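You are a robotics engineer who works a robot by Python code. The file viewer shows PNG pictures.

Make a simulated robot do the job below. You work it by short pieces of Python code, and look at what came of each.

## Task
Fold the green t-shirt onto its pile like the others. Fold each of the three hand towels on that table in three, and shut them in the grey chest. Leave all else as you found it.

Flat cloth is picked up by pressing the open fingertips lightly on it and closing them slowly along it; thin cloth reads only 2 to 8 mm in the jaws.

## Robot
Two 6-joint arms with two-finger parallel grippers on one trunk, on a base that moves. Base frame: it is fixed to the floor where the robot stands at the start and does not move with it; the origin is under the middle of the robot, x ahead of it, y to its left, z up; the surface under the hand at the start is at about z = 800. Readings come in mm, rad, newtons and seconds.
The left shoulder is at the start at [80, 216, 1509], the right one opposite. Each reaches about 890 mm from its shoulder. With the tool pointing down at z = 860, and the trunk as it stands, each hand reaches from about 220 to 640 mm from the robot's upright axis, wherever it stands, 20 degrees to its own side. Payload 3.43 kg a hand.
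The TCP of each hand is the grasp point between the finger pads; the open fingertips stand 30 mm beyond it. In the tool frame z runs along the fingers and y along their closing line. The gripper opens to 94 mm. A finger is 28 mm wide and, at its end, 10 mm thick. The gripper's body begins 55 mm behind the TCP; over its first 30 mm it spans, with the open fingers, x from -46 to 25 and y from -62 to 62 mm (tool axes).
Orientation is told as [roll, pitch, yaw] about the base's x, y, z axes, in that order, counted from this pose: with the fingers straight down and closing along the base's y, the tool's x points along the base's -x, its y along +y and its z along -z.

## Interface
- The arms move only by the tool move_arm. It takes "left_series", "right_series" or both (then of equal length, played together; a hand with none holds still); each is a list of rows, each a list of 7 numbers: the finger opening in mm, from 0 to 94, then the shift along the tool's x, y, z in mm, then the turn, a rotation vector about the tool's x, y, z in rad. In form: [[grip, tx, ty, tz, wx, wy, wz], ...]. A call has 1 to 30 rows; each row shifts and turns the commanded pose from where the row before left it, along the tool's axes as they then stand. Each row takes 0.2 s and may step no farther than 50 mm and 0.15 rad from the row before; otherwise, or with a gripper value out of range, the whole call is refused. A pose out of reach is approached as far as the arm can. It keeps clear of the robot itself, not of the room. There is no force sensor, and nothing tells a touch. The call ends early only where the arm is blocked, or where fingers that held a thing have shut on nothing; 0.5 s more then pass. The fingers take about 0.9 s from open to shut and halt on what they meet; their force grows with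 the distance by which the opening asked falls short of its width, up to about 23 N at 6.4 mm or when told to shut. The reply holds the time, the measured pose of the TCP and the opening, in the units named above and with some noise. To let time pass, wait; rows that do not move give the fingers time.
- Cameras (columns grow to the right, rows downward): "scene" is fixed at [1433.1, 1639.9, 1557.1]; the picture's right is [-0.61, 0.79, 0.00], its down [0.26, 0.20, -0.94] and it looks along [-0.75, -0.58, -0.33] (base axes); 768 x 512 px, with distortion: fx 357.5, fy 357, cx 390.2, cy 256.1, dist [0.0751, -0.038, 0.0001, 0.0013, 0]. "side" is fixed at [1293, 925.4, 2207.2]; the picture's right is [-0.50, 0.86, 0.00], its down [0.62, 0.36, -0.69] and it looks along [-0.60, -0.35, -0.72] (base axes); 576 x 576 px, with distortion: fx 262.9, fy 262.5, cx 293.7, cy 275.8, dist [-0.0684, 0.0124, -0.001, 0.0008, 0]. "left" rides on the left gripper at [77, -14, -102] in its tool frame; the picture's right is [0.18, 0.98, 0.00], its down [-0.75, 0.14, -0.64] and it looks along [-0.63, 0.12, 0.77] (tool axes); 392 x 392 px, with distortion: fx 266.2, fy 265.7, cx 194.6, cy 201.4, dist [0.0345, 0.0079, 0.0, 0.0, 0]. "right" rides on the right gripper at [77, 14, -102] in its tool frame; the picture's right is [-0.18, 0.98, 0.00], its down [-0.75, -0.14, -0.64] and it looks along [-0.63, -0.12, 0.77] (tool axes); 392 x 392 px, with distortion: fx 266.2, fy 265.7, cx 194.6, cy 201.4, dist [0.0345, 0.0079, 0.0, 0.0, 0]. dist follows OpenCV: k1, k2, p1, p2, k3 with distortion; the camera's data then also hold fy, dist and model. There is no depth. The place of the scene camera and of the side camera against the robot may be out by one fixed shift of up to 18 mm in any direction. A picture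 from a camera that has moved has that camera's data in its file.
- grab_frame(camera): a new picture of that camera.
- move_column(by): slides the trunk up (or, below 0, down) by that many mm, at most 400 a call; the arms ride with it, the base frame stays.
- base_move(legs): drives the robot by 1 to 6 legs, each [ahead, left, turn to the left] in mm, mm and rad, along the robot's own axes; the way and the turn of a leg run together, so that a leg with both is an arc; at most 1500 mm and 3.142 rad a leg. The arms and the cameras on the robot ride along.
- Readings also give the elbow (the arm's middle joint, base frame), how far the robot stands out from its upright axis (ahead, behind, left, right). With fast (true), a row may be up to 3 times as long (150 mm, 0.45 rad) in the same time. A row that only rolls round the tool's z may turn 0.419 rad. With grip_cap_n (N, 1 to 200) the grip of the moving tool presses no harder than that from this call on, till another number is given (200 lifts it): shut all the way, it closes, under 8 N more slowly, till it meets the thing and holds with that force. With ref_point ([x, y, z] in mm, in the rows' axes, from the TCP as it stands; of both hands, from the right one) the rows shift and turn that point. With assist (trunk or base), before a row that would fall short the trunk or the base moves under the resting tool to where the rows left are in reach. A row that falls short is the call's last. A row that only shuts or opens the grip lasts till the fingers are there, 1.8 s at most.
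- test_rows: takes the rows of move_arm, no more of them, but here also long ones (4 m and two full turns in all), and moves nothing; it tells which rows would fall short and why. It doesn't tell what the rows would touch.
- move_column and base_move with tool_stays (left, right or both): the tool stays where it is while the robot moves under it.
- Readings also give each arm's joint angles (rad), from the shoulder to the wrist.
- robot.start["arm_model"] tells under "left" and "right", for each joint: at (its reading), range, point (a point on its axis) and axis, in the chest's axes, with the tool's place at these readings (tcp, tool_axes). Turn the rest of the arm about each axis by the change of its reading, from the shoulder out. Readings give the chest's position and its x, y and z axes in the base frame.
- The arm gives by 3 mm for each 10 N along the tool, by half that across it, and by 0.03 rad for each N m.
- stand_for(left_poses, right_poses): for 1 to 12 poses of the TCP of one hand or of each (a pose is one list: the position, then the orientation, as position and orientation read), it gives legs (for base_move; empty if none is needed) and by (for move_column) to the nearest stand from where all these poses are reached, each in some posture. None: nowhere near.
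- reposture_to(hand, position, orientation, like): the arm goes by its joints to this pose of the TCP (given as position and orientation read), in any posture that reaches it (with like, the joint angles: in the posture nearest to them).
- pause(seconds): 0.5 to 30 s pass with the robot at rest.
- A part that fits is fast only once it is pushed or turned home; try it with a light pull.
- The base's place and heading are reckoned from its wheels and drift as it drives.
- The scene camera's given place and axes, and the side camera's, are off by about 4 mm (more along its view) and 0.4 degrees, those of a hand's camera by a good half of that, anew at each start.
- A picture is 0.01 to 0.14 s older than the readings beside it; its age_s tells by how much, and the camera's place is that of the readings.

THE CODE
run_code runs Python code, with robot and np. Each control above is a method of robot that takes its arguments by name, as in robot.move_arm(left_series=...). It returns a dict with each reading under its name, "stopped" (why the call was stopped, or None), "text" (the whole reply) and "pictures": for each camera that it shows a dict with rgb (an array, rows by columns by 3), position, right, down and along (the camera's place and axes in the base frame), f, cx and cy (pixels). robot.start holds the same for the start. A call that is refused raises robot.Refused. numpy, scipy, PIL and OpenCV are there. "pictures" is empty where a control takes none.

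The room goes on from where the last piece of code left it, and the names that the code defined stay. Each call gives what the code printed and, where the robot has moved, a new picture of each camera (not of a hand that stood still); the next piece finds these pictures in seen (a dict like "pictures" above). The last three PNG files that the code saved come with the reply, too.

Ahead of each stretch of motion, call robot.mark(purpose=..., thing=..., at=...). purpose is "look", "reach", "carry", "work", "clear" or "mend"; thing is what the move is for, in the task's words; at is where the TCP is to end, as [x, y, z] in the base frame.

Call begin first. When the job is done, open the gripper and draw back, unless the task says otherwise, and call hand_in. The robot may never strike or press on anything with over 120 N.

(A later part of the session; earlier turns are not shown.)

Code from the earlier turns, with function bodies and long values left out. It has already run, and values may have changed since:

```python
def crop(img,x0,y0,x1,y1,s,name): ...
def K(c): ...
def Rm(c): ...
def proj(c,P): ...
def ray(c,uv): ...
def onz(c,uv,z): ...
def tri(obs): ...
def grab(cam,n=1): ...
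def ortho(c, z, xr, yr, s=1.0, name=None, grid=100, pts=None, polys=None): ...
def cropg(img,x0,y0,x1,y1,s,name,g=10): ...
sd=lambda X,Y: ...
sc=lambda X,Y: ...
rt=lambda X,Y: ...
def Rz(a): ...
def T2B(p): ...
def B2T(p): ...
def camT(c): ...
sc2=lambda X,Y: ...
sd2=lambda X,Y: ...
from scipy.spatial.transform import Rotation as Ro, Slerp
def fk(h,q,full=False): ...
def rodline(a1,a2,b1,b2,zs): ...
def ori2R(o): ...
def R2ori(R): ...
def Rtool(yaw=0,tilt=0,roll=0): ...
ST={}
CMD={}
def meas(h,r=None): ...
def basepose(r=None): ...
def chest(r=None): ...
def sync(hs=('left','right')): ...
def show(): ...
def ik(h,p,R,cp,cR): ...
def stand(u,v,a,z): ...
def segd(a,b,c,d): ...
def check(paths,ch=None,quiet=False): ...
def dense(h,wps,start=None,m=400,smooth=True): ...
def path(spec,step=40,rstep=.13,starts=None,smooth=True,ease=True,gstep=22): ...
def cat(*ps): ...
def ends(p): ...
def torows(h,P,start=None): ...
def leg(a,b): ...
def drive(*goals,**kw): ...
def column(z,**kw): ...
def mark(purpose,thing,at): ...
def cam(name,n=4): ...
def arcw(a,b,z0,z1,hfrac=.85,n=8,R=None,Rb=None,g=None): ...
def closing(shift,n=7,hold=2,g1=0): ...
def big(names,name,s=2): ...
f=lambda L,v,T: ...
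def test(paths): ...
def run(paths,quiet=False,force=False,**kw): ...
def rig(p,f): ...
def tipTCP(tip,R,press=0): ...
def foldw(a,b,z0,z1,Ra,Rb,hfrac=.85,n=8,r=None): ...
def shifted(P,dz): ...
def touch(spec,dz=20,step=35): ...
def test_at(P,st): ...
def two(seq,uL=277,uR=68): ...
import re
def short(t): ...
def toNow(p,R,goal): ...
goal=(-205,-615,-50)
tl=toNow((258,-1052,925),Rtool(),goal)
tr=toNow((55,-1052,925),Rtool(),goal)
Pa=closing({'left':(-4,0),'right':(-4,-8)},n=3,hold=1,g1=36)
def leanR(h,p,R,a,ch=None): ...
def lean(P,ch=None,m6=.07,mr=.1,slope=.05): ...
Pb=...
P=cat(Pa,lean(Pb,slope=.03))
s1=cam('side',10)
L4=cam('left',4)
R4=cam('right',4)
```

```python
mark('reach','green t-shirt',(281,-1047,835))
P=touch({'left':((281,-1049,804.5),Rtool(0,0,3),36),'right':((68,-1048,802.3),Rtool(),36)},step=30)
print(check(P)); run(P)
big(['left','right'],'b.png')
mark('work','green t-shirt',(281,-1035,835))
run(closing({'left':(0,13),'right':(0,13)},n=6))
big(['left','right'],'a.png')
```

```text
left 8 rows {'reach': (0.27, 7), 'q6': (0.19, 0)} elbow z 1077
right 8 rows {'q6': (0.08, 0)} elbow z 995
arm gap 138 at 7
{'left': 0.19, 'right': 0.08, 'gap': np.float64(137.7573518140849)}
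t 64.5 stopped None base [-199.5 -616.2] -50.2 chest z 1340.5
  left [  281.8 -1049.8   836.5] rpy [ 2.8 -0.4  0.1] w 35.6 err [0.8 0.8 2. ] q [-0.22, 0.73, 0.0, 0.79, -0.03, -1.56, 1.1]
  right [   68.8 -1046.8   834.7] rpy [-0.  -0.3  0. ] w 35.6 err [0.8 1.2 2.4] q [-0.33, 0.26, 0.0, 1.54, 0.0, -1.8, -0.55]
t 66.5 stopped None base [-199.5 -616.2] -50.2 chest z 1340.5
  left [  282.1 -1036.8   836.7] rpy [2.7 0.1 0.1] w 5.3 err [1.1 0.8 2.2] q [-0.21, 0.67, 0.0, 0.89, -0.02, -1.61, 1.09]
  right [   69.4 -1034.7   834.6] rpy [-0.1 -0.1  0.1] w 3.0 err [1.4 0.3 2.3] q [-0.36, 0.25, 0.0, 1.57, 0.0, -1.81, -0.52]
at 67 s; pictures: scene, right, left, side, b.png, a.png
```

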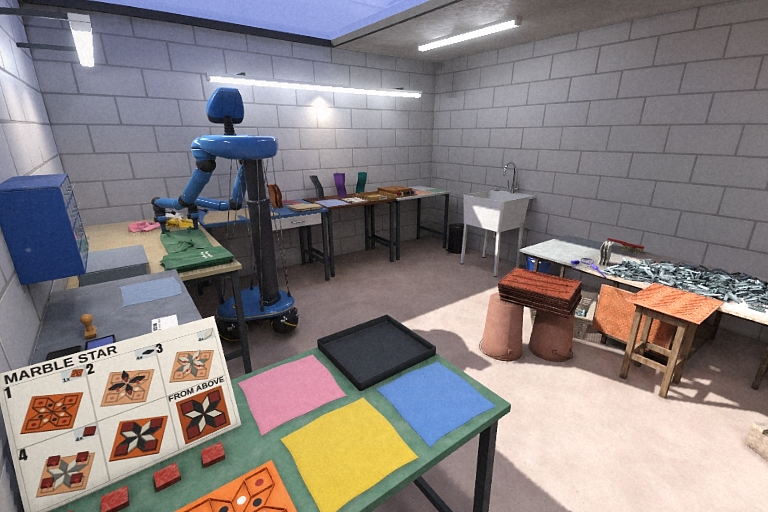

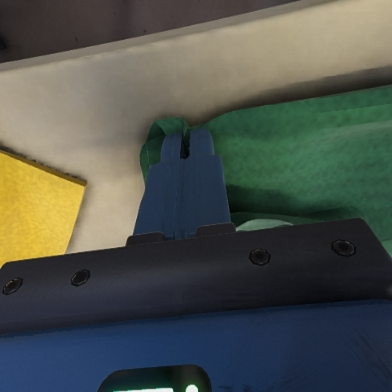

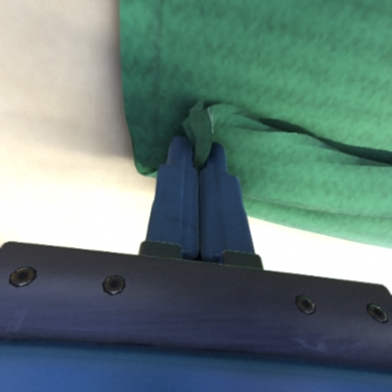

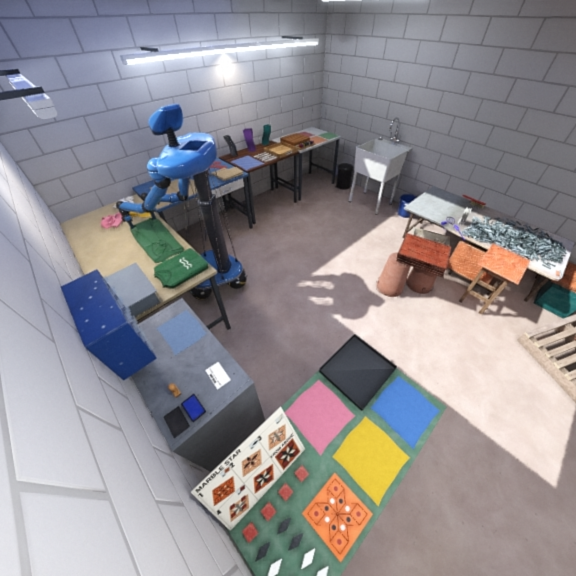

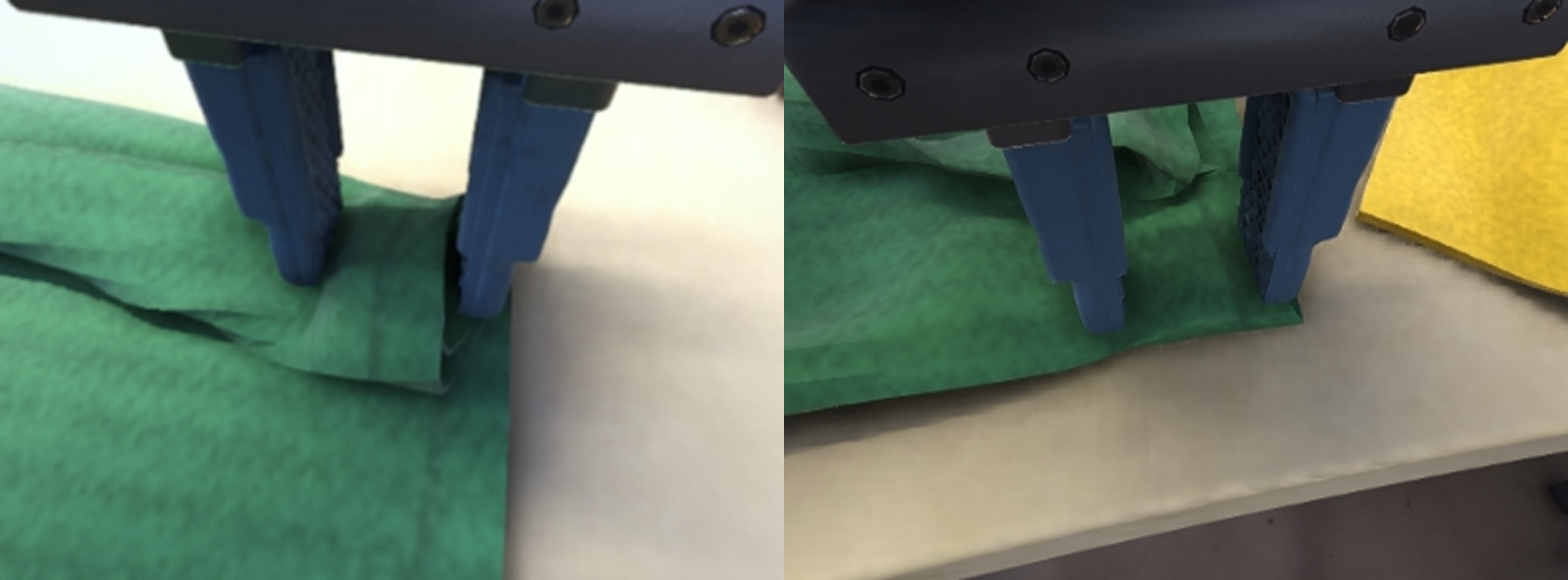

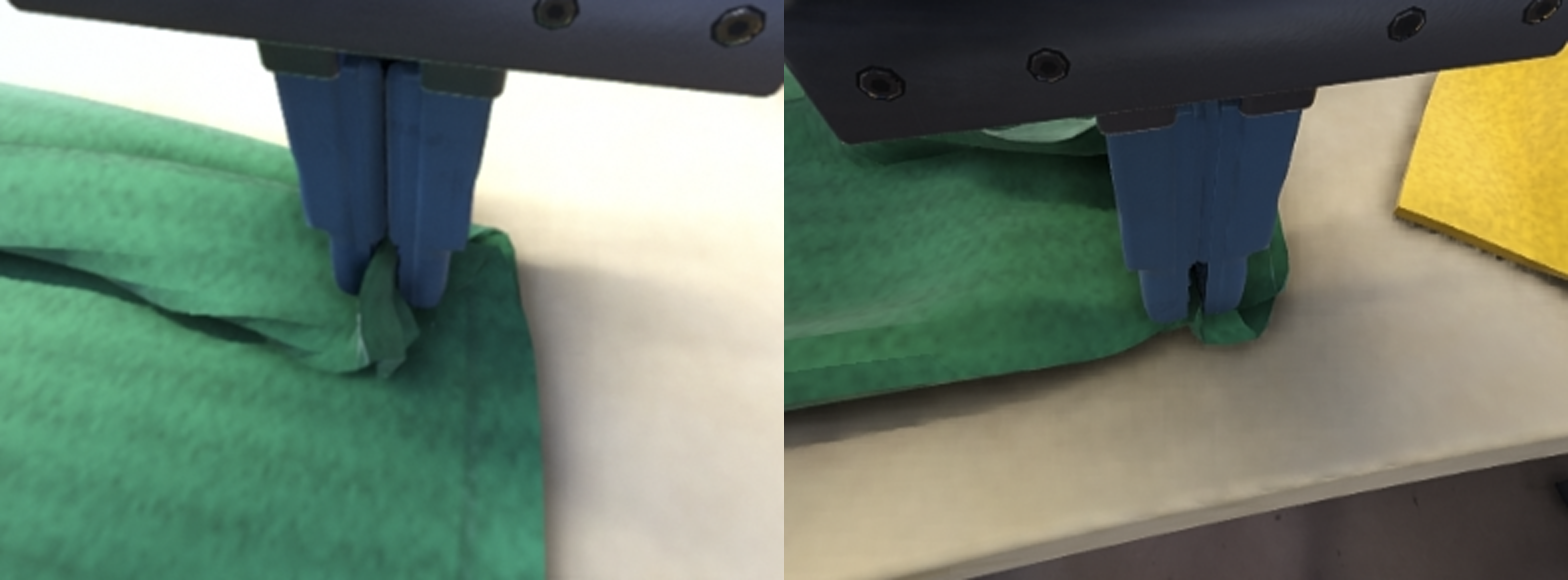

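```python
mark('mend','green t-shirt',(238,-1042,833))
Rl=Rtool(0,-15)
Pa=closing({'left':(0,-12)},n=3,hold=1,g1=34)
Pb=path({'left':[((276,-1050,860),Rtool(0,-4,1),36),(tipTCP((229,-1053,800),Rl)+[0,0,24],Rl,36)]},starts=ends(Pa),step=25)
Pc=path({'left':[(tipTCP((229,-1053,800),Rl),Rl,36)]},starts=ends(Pb),step=9)
P=cat(Pa,Pb,Pc); print(check({'left':P['left'],'right':[CMD['right']+(0,)]*len(P['left'])})); run(P)
big(['left','right'],'b.png')
```

```text
left 12 rows {'reach': (0.24, 11)} elbow z 1085
right 12 rows {'q6': (0.2, 11)} elbow z 998
arm gap 125 at 11
{'left': 0.24, 'right': 0.2, 'gap': np.float64(124.96841381878478)}
t 69.2 stopped None base [-199.5 -616.2] -50.2 chest z 1340.5
  left [  237.9 -1052.5   835. ] rpy [-0.1 14.9 -0.3] w 34.3 err [1.1 0.5 2.4] q [-0.2, 0.72, 0.0, 0.77, 0.23, -1.62, 1.07]
  right [   69.3 -1034.2   834.6] rpy [-0.2 -0.2  0.1] w 3.0 err [1.3 0.8 2.3] q [-0.36, 0.25, 0.0, 1.57, 0.0, -1.81, -0.52]
at 69 s; pictures: scene, left, side, b.png
```

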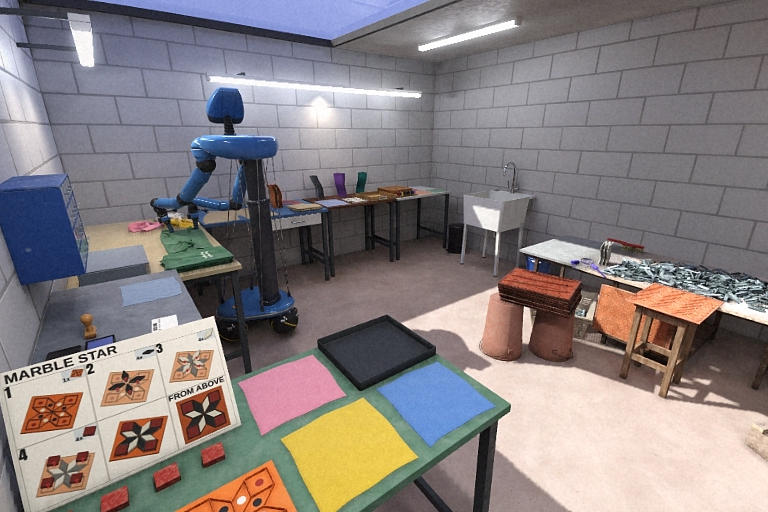

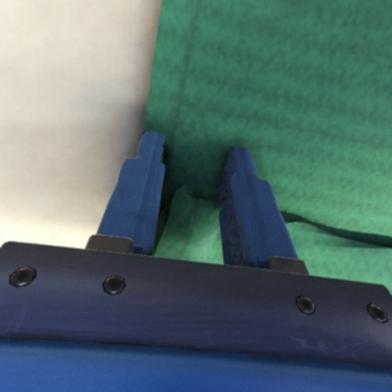

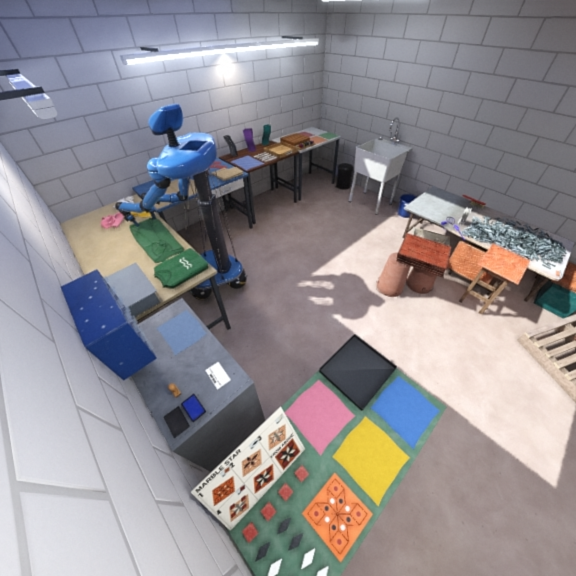

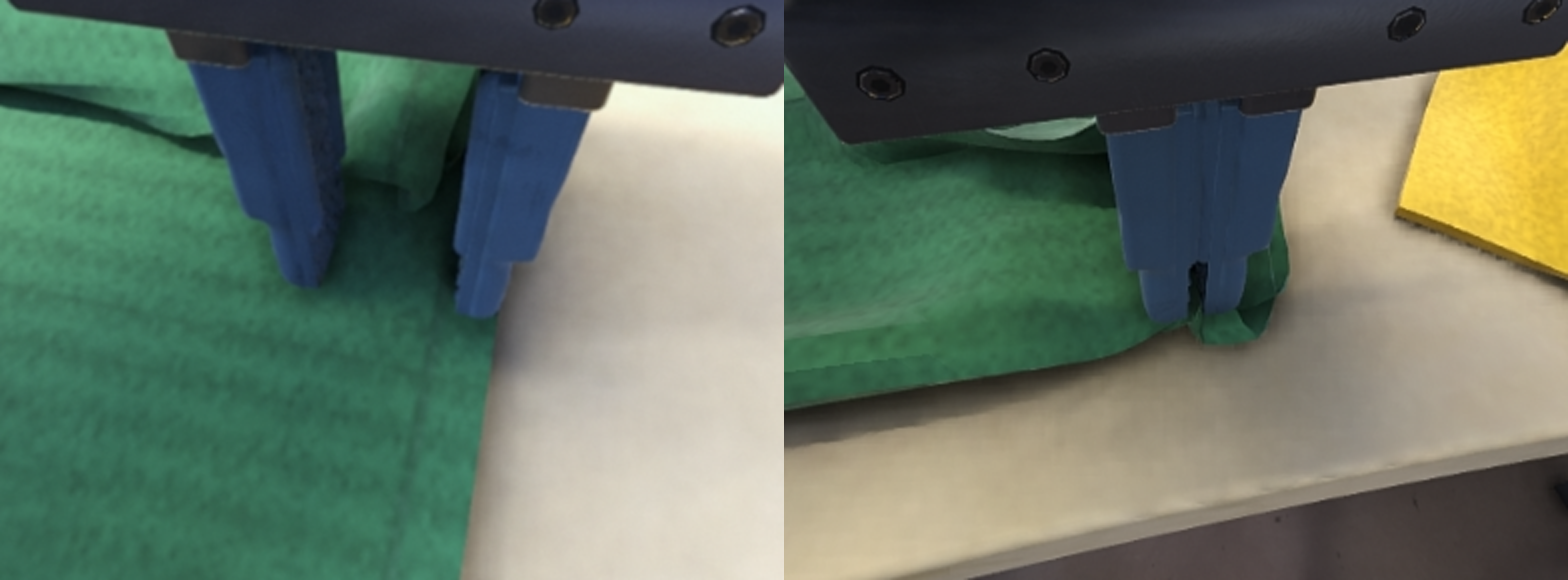

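```python
mark('work','green t-shirt',(238,-1035,925))
run(closing({'left':(0,14)},n=6))
big(['left','right'],'b.png')
assert ST['r']['left_grip_width']>1.5
P=path({'left':[((241,-1032,920),Rtool(0,-15))],'right':[((72,-1030,918),Rtool(0,3,-6))]},step=20)
print(check(P)); run(P)
big(['left','right'],'a.png')
```

```text
t 70.9 stopped None base [-199.5 -616.3] -50.2 chest z 1340.4
  left [  237.5 -1039.4   835. ] rpy [-0.5 14.8 -0.4] w 6.3 err [ 0.8 -0.4  2.4] q [-0.19, 0.66, 0.0, 0.89, 0.23, -1.67, 1.07]
  right [   69.3 -1034.3   834.6] rpy [-0.2 -0.3  0.1] w 3.0 err [1.3 0.7 2.3] q [-0.36, 0.25, 0.0, 1.57, 0.0, -1.81, -0.52]
left 6 rows {'q6': (0.06, 5)} elbow z 1073
right 6 rows {'q6': (0.02, 5)} elbow z 998
arm gap 123 at 0
{'left': 0.06, 'right': 0.02, 'gap': np.float64(122.91355308548322)}
t 72.6 stopped None base [-199.5 -616.2] -50.2 chest z 1340.4
  left [  241.8 -1031.1   920.2] rpy [-0.2 14.9 -0.3] w 6.3 err [0.8 0.9 0.2] q [-0.18, 0.64, 0.0, 1.19, 0.24, -1.95, 1.13]
  right [   72.6 -1029.2   917.6] rpy [-5.9 -2.8  0.2] w 2.6 err [ 0.6  0.8 -0.4] q [-0.41, 0.26, 0.0, 1.82, -0.08, -1.99, -0.51]
at 73 s; pictures: scene, right, left, side, b.png, a.png
```

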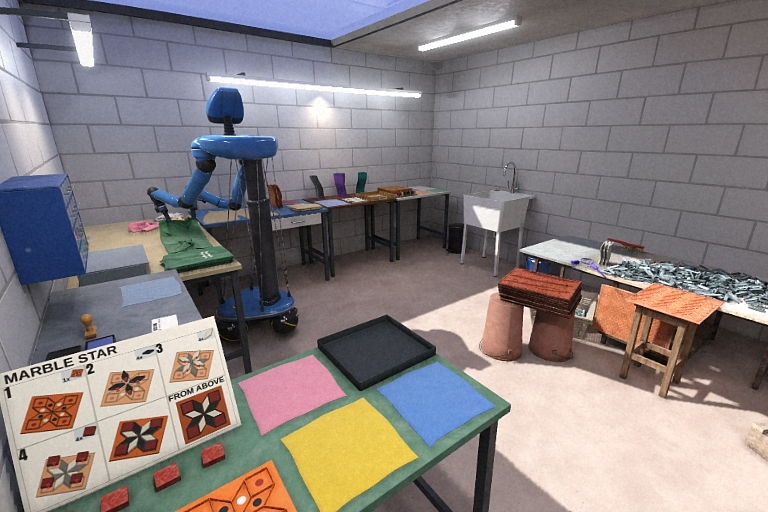

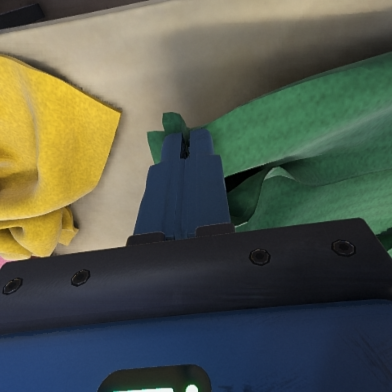

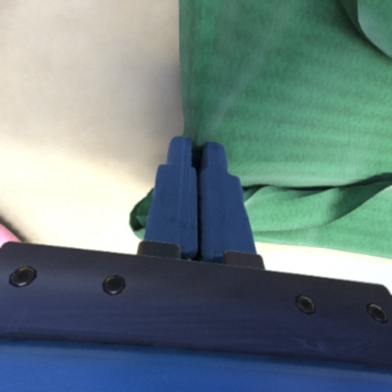

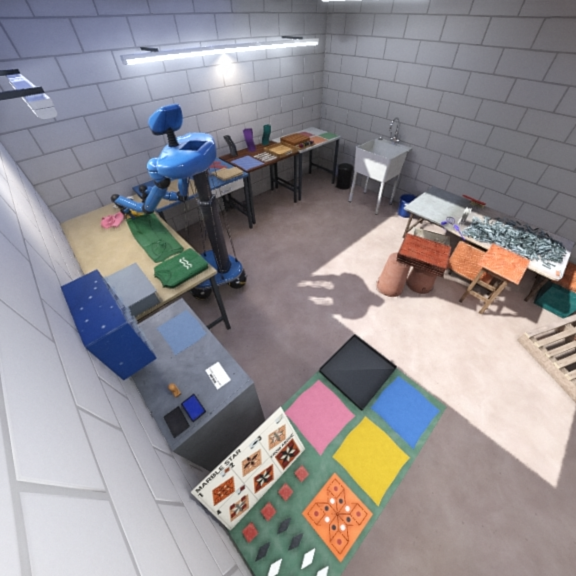

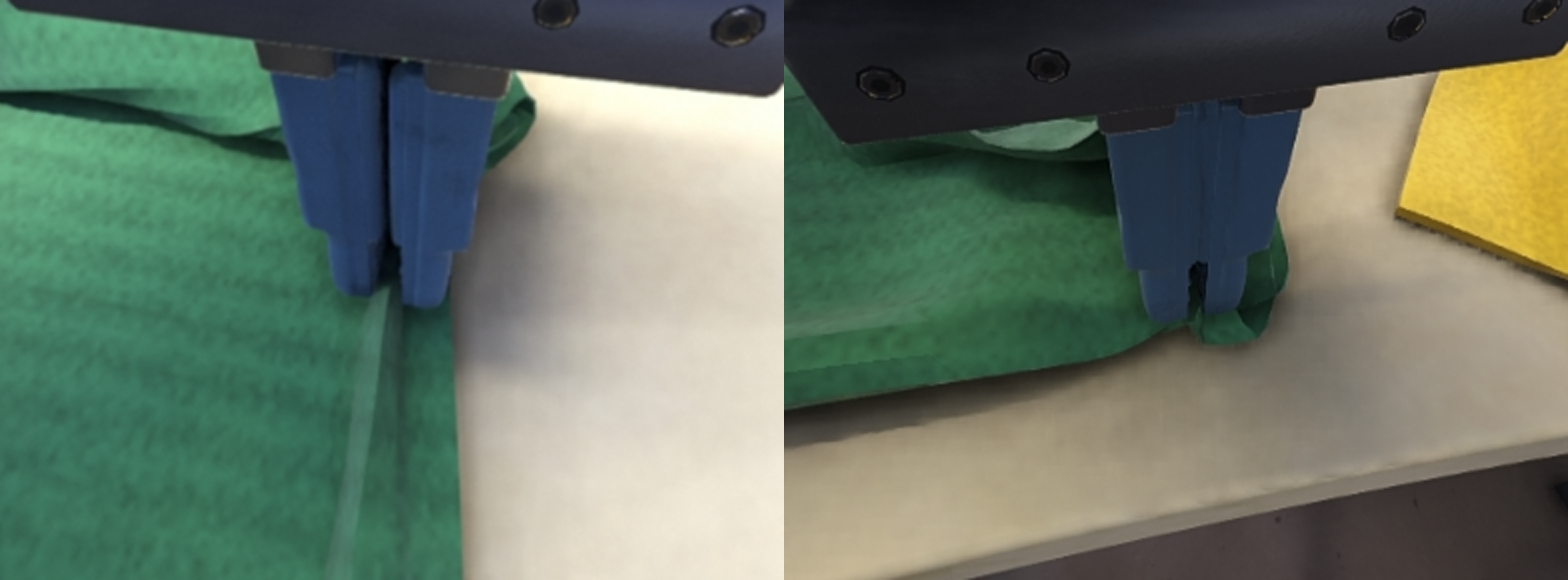

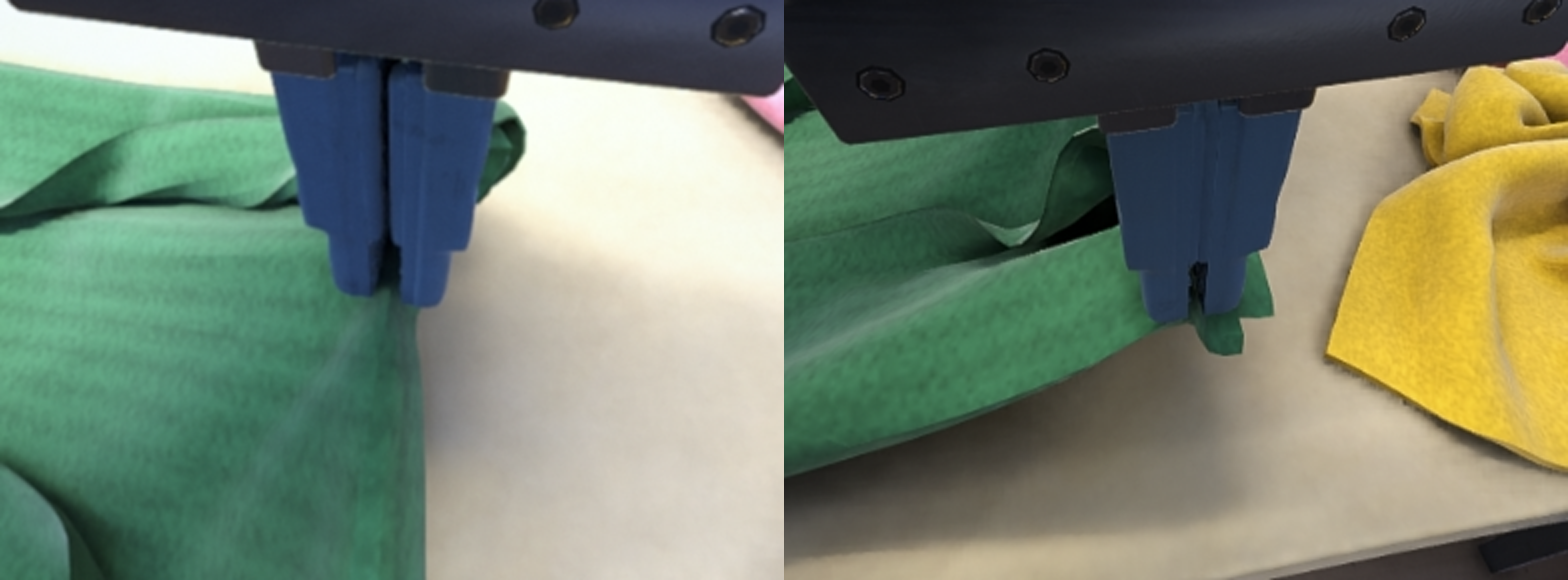

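```python
mark('work','green t-shirt',(250,-760,1088))
column(1508)
ortho(cam('side',8),806,(-50,500),(-1250,-300),1,'b.png',50)
b=basepose(); drive((b[0]+7,b[1]+270,np.degrees(b[2])))
s1=cam('side',8); ortho(s1,806,(-50,500),(-1250,-300),1,'c.png',50)
big(['left','right'],'a.png')
```

```text
t 75.3 stopped None base [-199.5 -616.2] -50.2 chest z 1507.7
  left [  242.  -1030.9  1086.4] rpy [-0.2 14.9 -0.3] w 6.3 err [0. 0. 0.] q [-0.18, 0.64, 0.0, 1.19, 0.24, -1.95, 1.13]
  right [   72.4 -1029.1  1085.1] rpy [-5.9 -2.8  0.2] w 2.6 err [0. 0. 0.] q [-0.41, 0.26, 0.0, 1.82, -0.08, -1.99, -0.51]
t 78.1 stopped None base [-198.2 -345.7] -49.7 chest z 1507.7
  left [ 249.2 -759.4 1086.4] rpy [-0.1 14.9  0.1] w 6.3 err [0. 0. 0.] q [-0.18, 0.64, 0.0, 1.19, 0.24, -1.95, 1.13]
  right [  80.2 -758.4 1084.7] rpy [-5.8 -2.8  0.6] w 2.6 err [0. 0. 0.] q [-0.41, 0.26, 0.0, 1.82, -0.08, -1.99, -0.51]
at 79 s; pictures: scene, right, left, side, b.png, c.png, a.png
```

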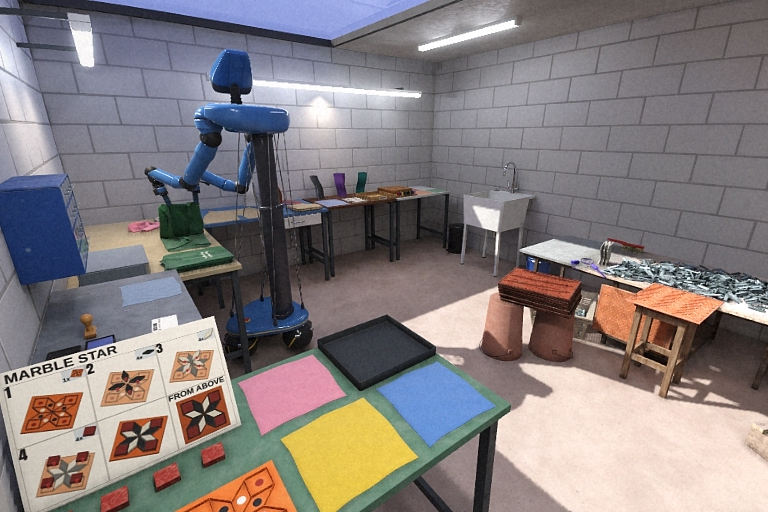

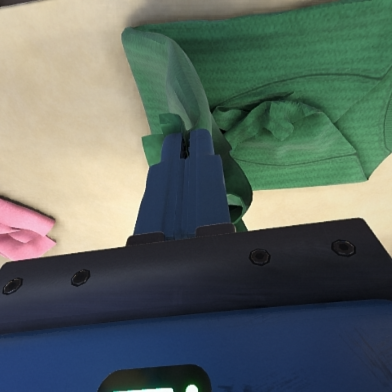

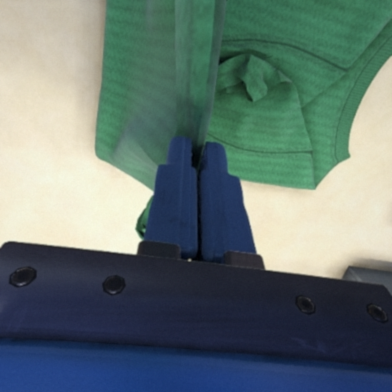

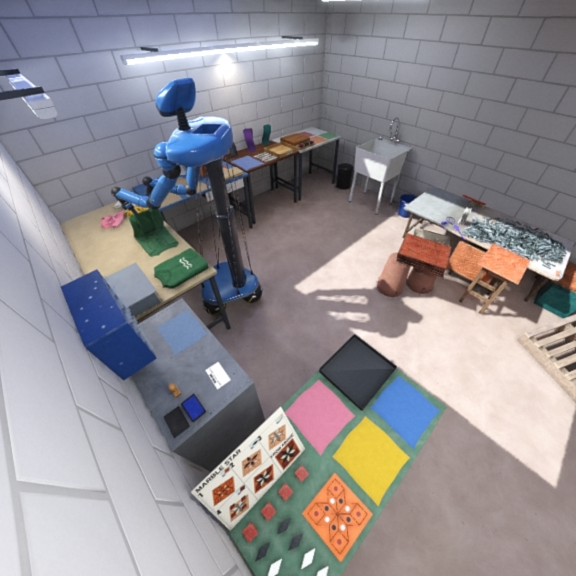

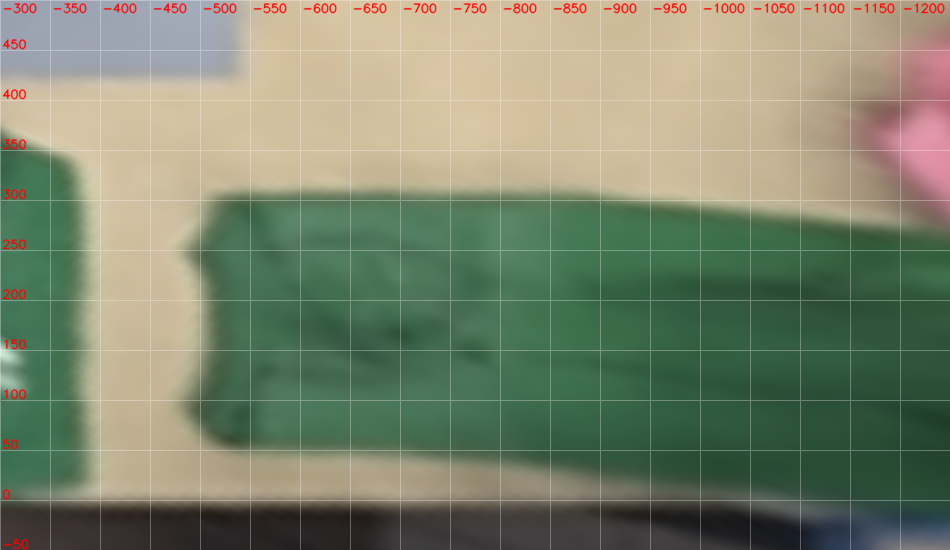

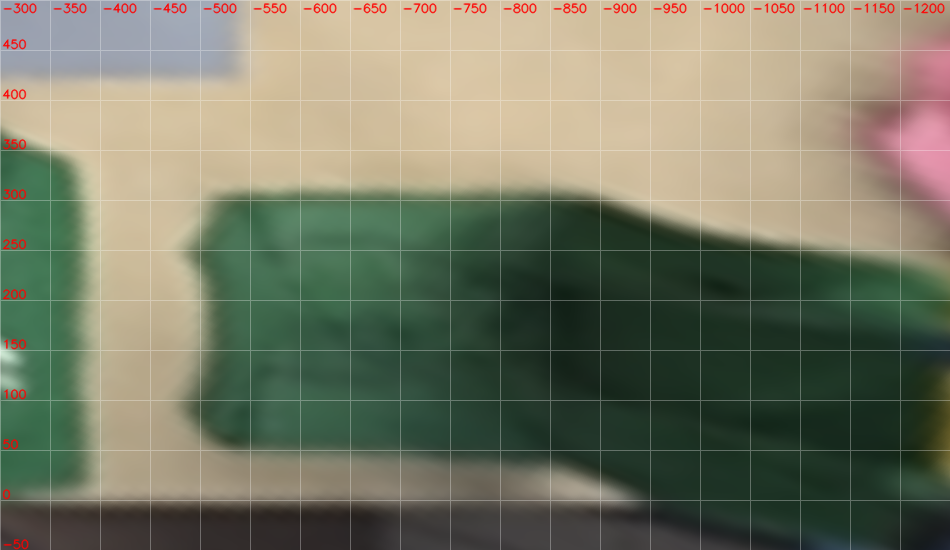

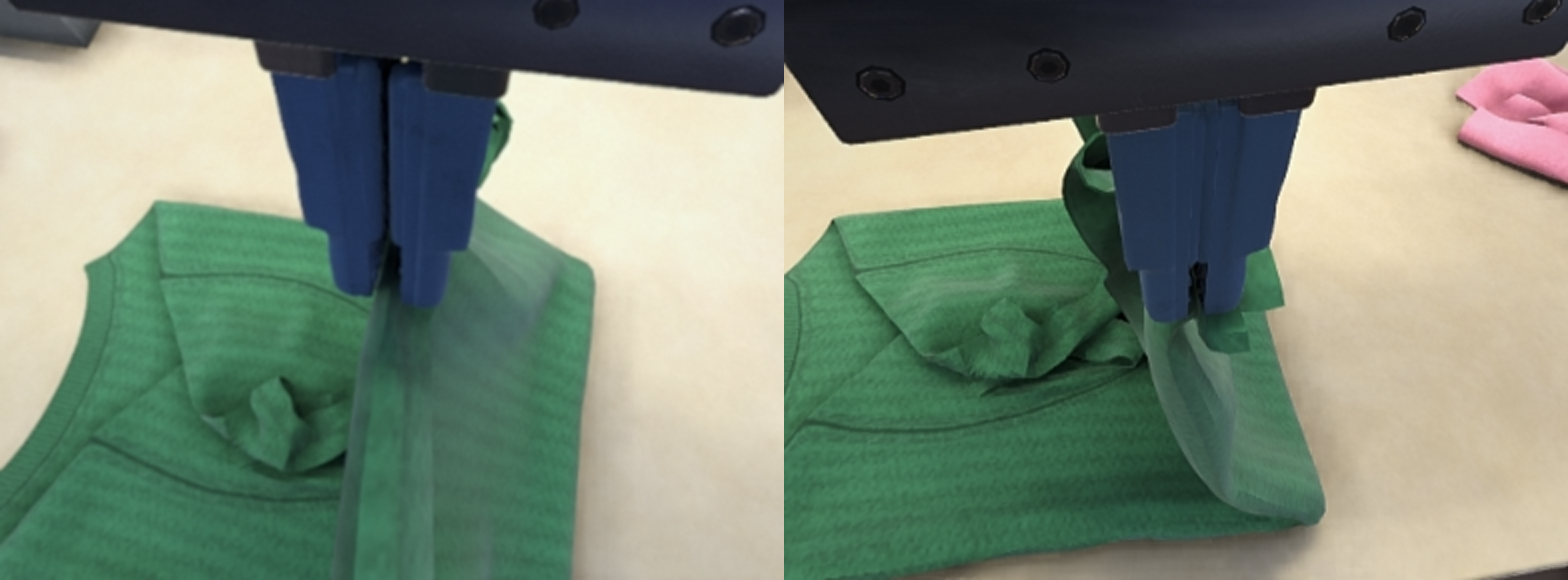

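```python
L4=cam('left',4);R4=cam('right',4)
ortho(R4,806,(-20,450),(-1000,-400),1.7,'a.png',25)
ortho(L4,806,(-20,500),(-1000,-350),1.6,'b.png',25)
```

```text
at 79 s; pictures: a.png, b.png
```

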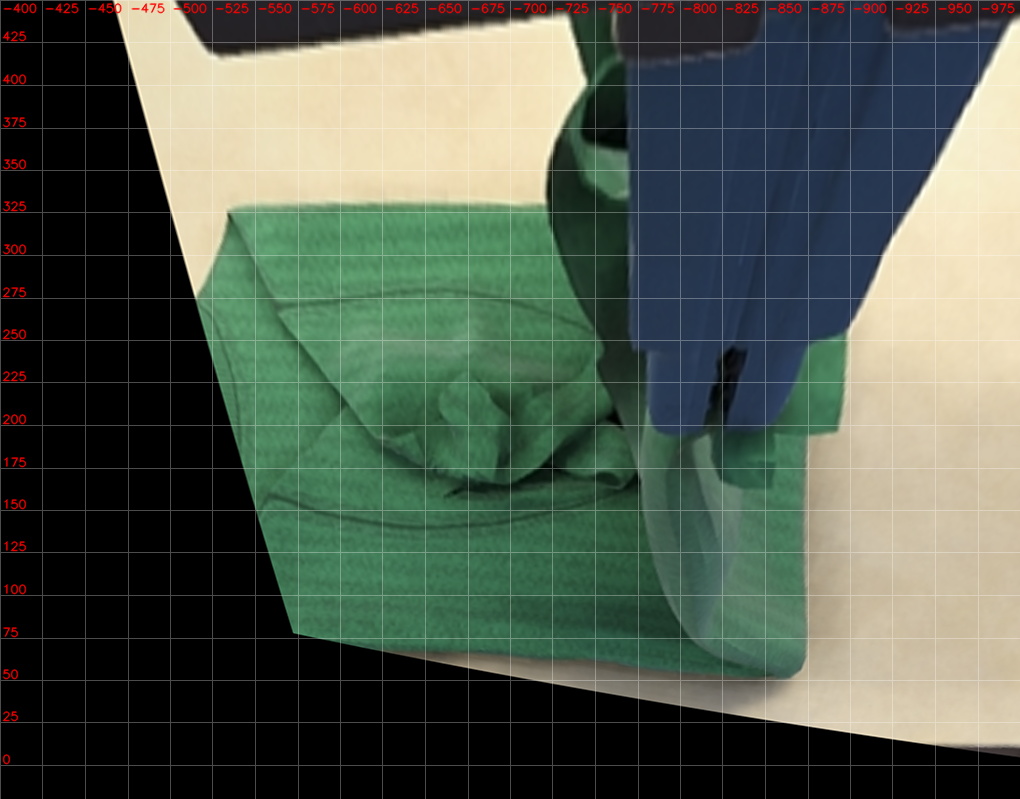

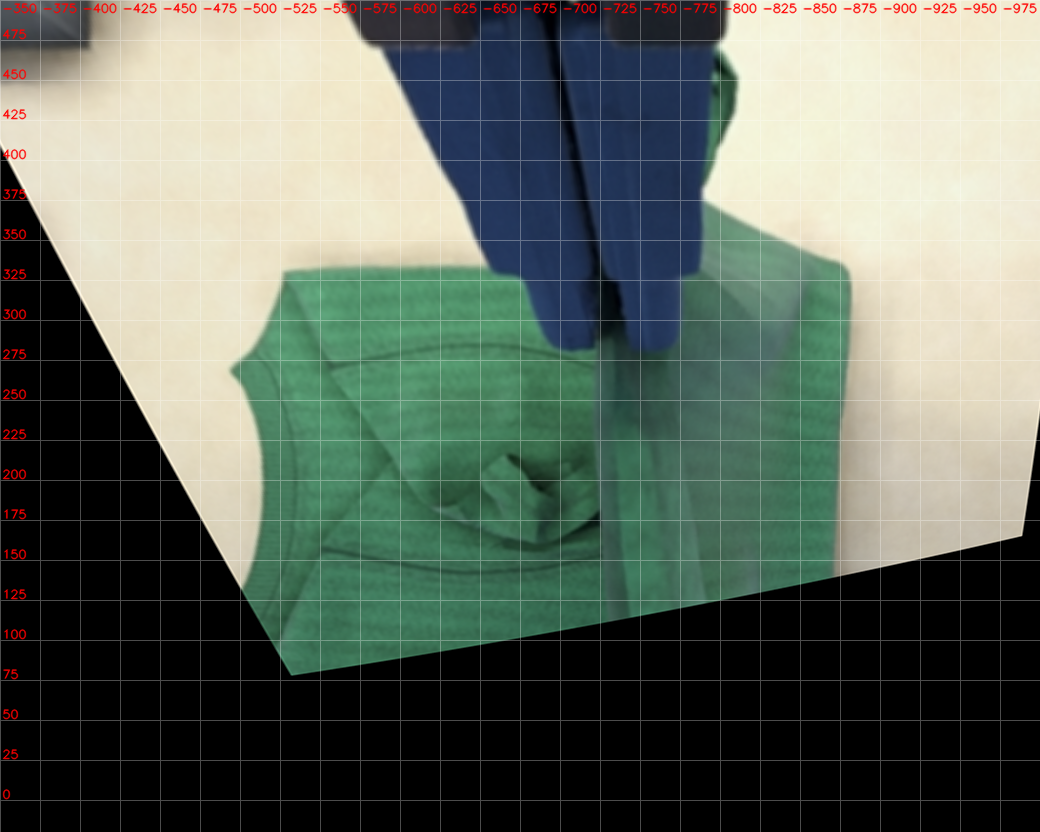

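```python
def tipP(tip,R): return np.array(tip,float)-30*R[:,2]
for roll in (-25,-18,-12,-6):
    seq=[(-700,1022,.25),(-640,960,.5),(-596,890,.8),(-566,820,1)]
    WL=[(tipP((242+14*f,v,z),Rtool(0,-15+5*f,roll*f)),Rtool(0,-15+5*f,roll*f)) for v,z,f in seq]
    WR=[(tipP((82+13*f,v+2,z),Rtool(0,3*(1-f),-6+(roll+6)*f)),Rtool(0,3*(1-f),-6+(roll+6)*f)) for v,z,f in seq]
    P=path({'left':WL,'right':WR},step=28); c=check(P,quiet=True); t=short(test(P)); print(roll,c,t)
    if t=='ok' and c['gap']>105: break
else: raise RuntimeError('none')
mark('work','green t-shirt',WL[-1][0])
run(P)
L4=cam('left',4);R4=cam('right',4)
big(['left','right'],'a.png')
ortho(cam('side',8),812,(-50,500),(-1000,-300),1.3,'c.png',50)
```

```text
-25 {'left': 0.06, 'right': 0.03, 'gap': np.float64(109.12538559298459)} R:11, 12, 13 the arm would meet the robot's body
-18 {'left': 0.06, 'right': 0.03, 'gap': np.float64(109.59861908439231)} R:13 the arm would meet the robot's body
-12 {'left': 0.05, 'right': 0.03, 'gap': np.float64(109.75440512898297)} ok
t 81.8 stopped None base [-198.3 -345.5] -49.7 chest z 1507.8
  left [ 260.9 -557.4  849. ] rpy [-12.2  10.1   0. ] w 6.3 err [-0.2  2.4  0.1] q [0.14, 0.08, 0.0, 1.27, 0.28, -1.35, 0.69]
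  right [  95.  -555.4  849.9] rpy [-12.1  -0.1   0. ] w 2.6 err [0.  2.4 0.6] q [-0.95, 0.19, 0.0, 1.15, -0.22, -1.36, 0.13]
at 82 s; pictures: scene, right, left, side, a.png, c.png
```

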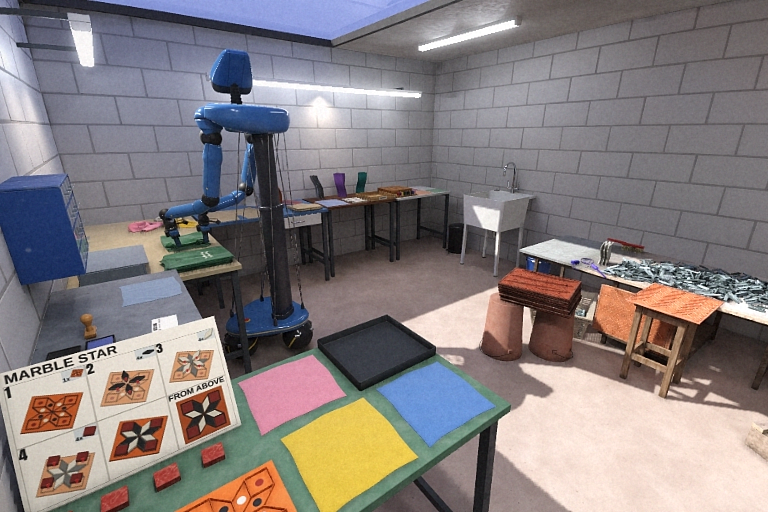

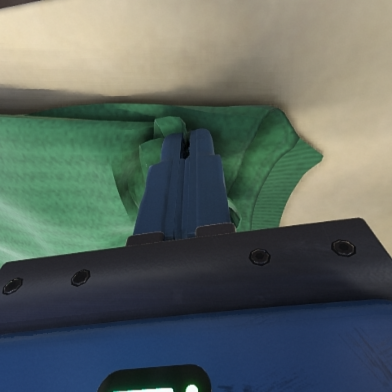

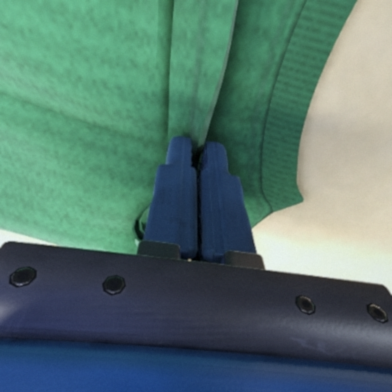

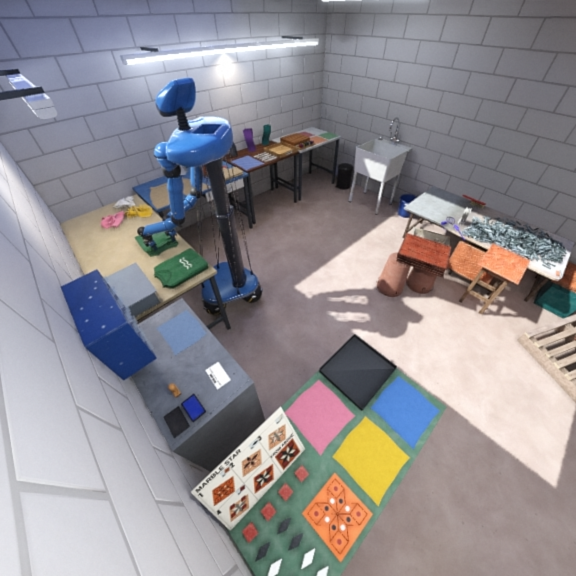

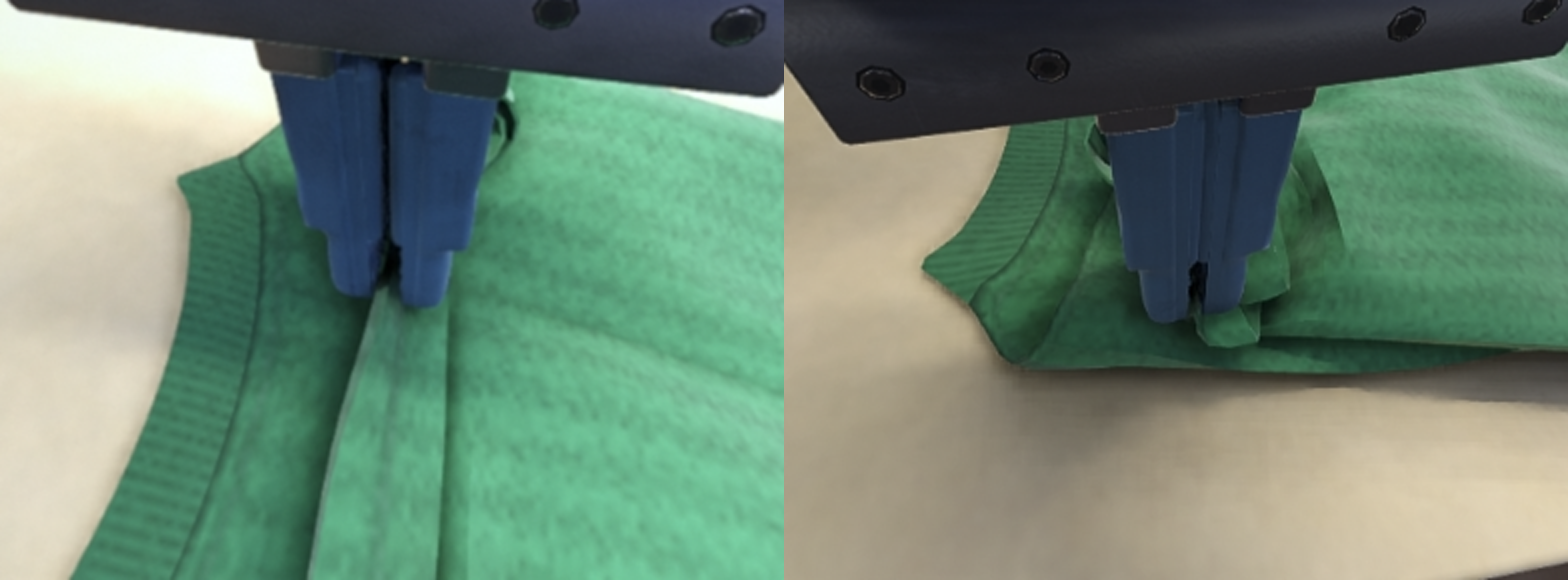

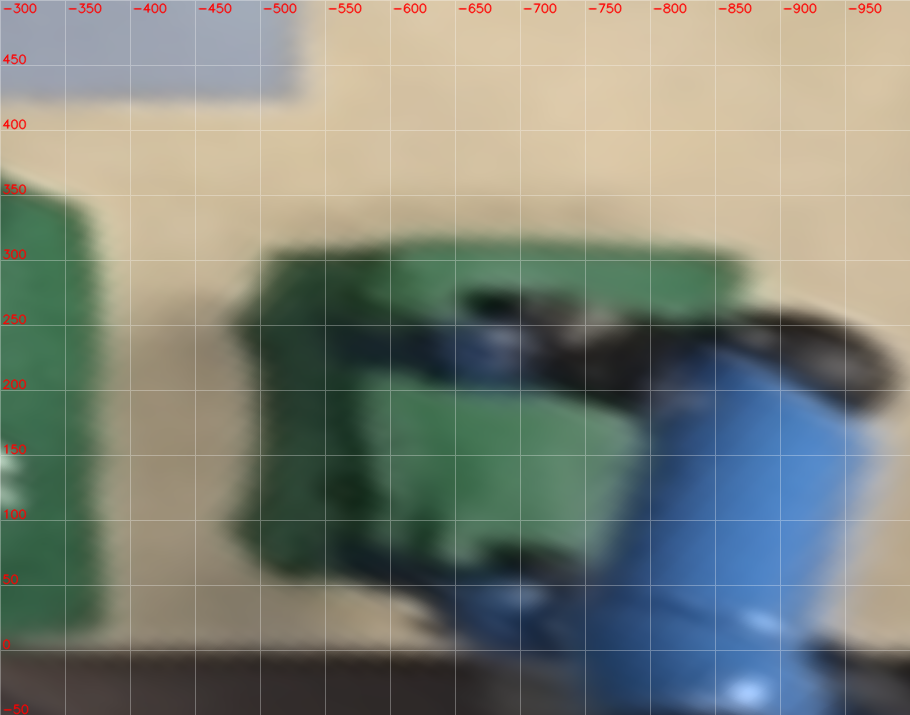

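```python
for h in CMD: CMD[h]=(CMD[h][0]+[0,2,0],CMD[h][1])
mark('clear','green t-shirt',(258,-552,868))
Pa=closing({'left':(0,0),'right':(0,0)},n=3,hold=1,g1=46)
Pb=path({'left':[((259,-560,868),Rtool(0,-10,-4))],'right':[((95,-558,868),Rtool(0,0,-4))]},starts=ends(Pa),step=10)
run(cat(Pa,Pb))
big(['left','right'],'a.png')
```

```text
t 83.9 stopped None base [-198.3 -345.5] -49.7 chest z 1507.7
  left [ 259.2 -560.6  868.7] rpy [-4.4  9.9  0.2] w 46.2 err [ 0.2 -0.6  0.7] q [0.08, 0.12, 0.0, 1.31, 0.18, -1.49, 0.78]
  right [  94.8 -558.8  868.6] rpy [-4.2  0.1  0. ] w 45.5 err [-0.2 -0.8  0.6] q [-0.87, 0.16, 0.0, 1.26, -0.07, -1.43, 0.01]
at 84 s; pictures: scene, right, left, side, a.png
```

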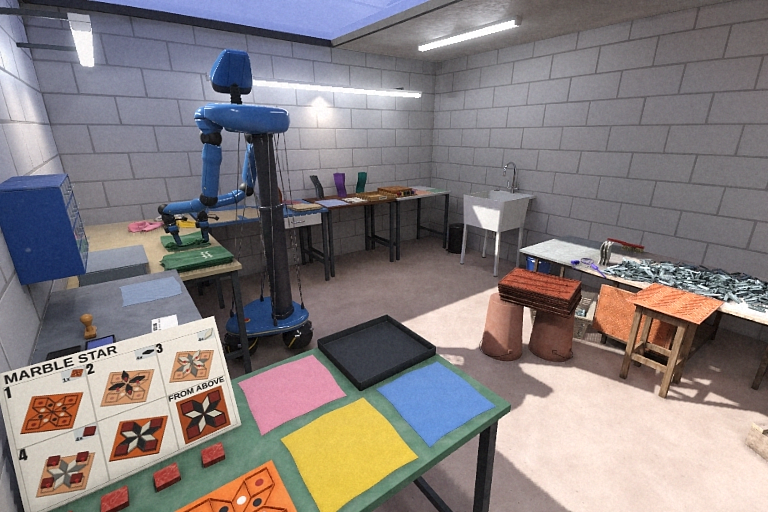

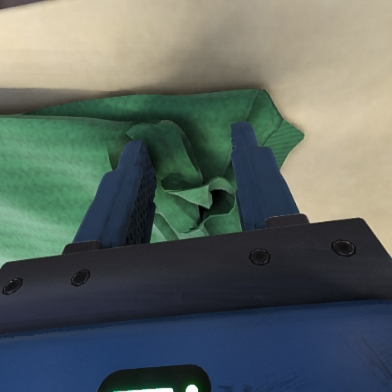

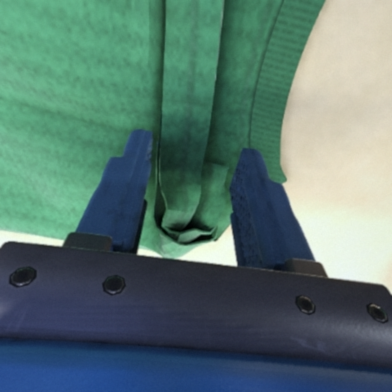

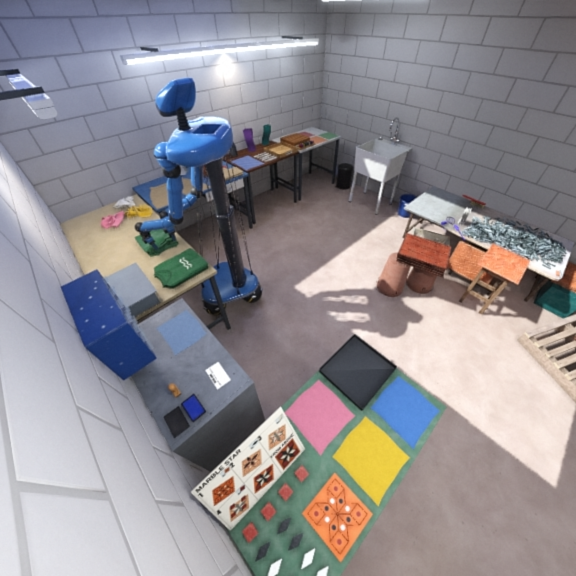

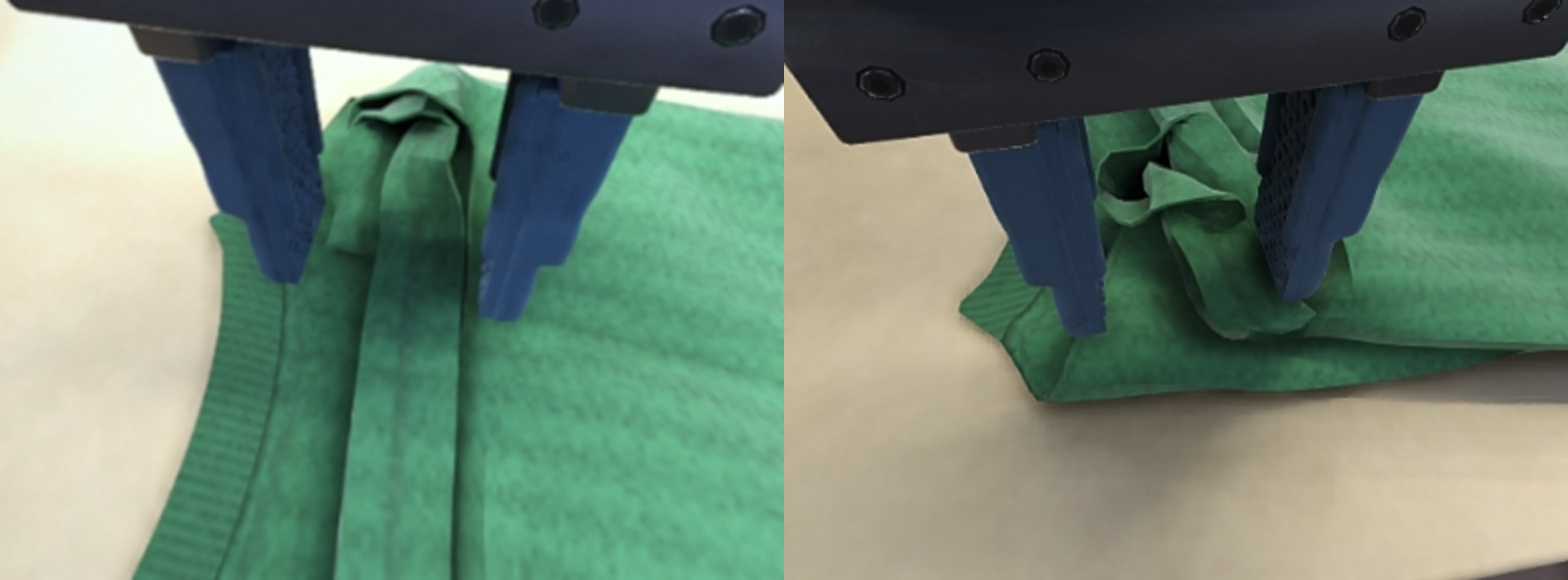

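```python
def padTCP(pt,R,w,side): return np.array(pt,float)-30*R[:,2]-side*(w/2)*R[:,1]
RL=Rtool(0,-6,14); RR=Rtool(0,0,14)
Pa=path({'left':[(padTCP((250,-594,832),RL,46,-1),RL),(padTCP((250,-594,818),RL,46,-1),RL)],'right':[(padTCP((97,-600,832),RR,46,-1),RR),(padTCP((97,-600,819),RR,46,-1),RR)]},step=12)
Pb=path({'left':[(padTCP((251,-548,816),RL,46,-1),RL)],'right':[(padTCP((99,-556,817),RR,46,-1),RR)]},step=11,starts=ends(Pa))
mark('work','green t-shirt',Pb['left'][-1][0])
P=cat(Pa,Pb); print(check(P)); run(P)
big(['left','right'],'a.png')
ortho(cam('side',8),812,(-50,500),(-1000,-300),1.3,'c.png',50)
```

```text
left 11 rows {} elbow z 1155
right 11 rows {} elbow z 1156
arm gap 89 at 10
{'left': 0.41, 'right': 0.57, 'gap': np.float64(89.21952150549707)}
left 11 rows {} elbow z 1155
right 11 rows {} elbow z 1156
arm gap 89 at 10
Traceback (most recent call last):
  File "code42", line 7, in <module>
    P=cat(Pa,Pb); print(check(P)); run(P)
                                   ~~~^^^
  File "code24", line 11, in run
    return _run(paths,quiet,force,**kw)
  File "code15", line 5, in run
    check(paths); raise RuntimeError('not run: margins '+str(c))
                  ^^^^^^^^^^^^^^^^^^^^^^^^^^^^^^^^^^^^^^^^^^^^^^
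RuntimeError: not run: margins {'left': 0.41, 'right': 0.57, 'gap': np.float64(89.21952150549707)}
at 84 s; pictures: scene, side
```

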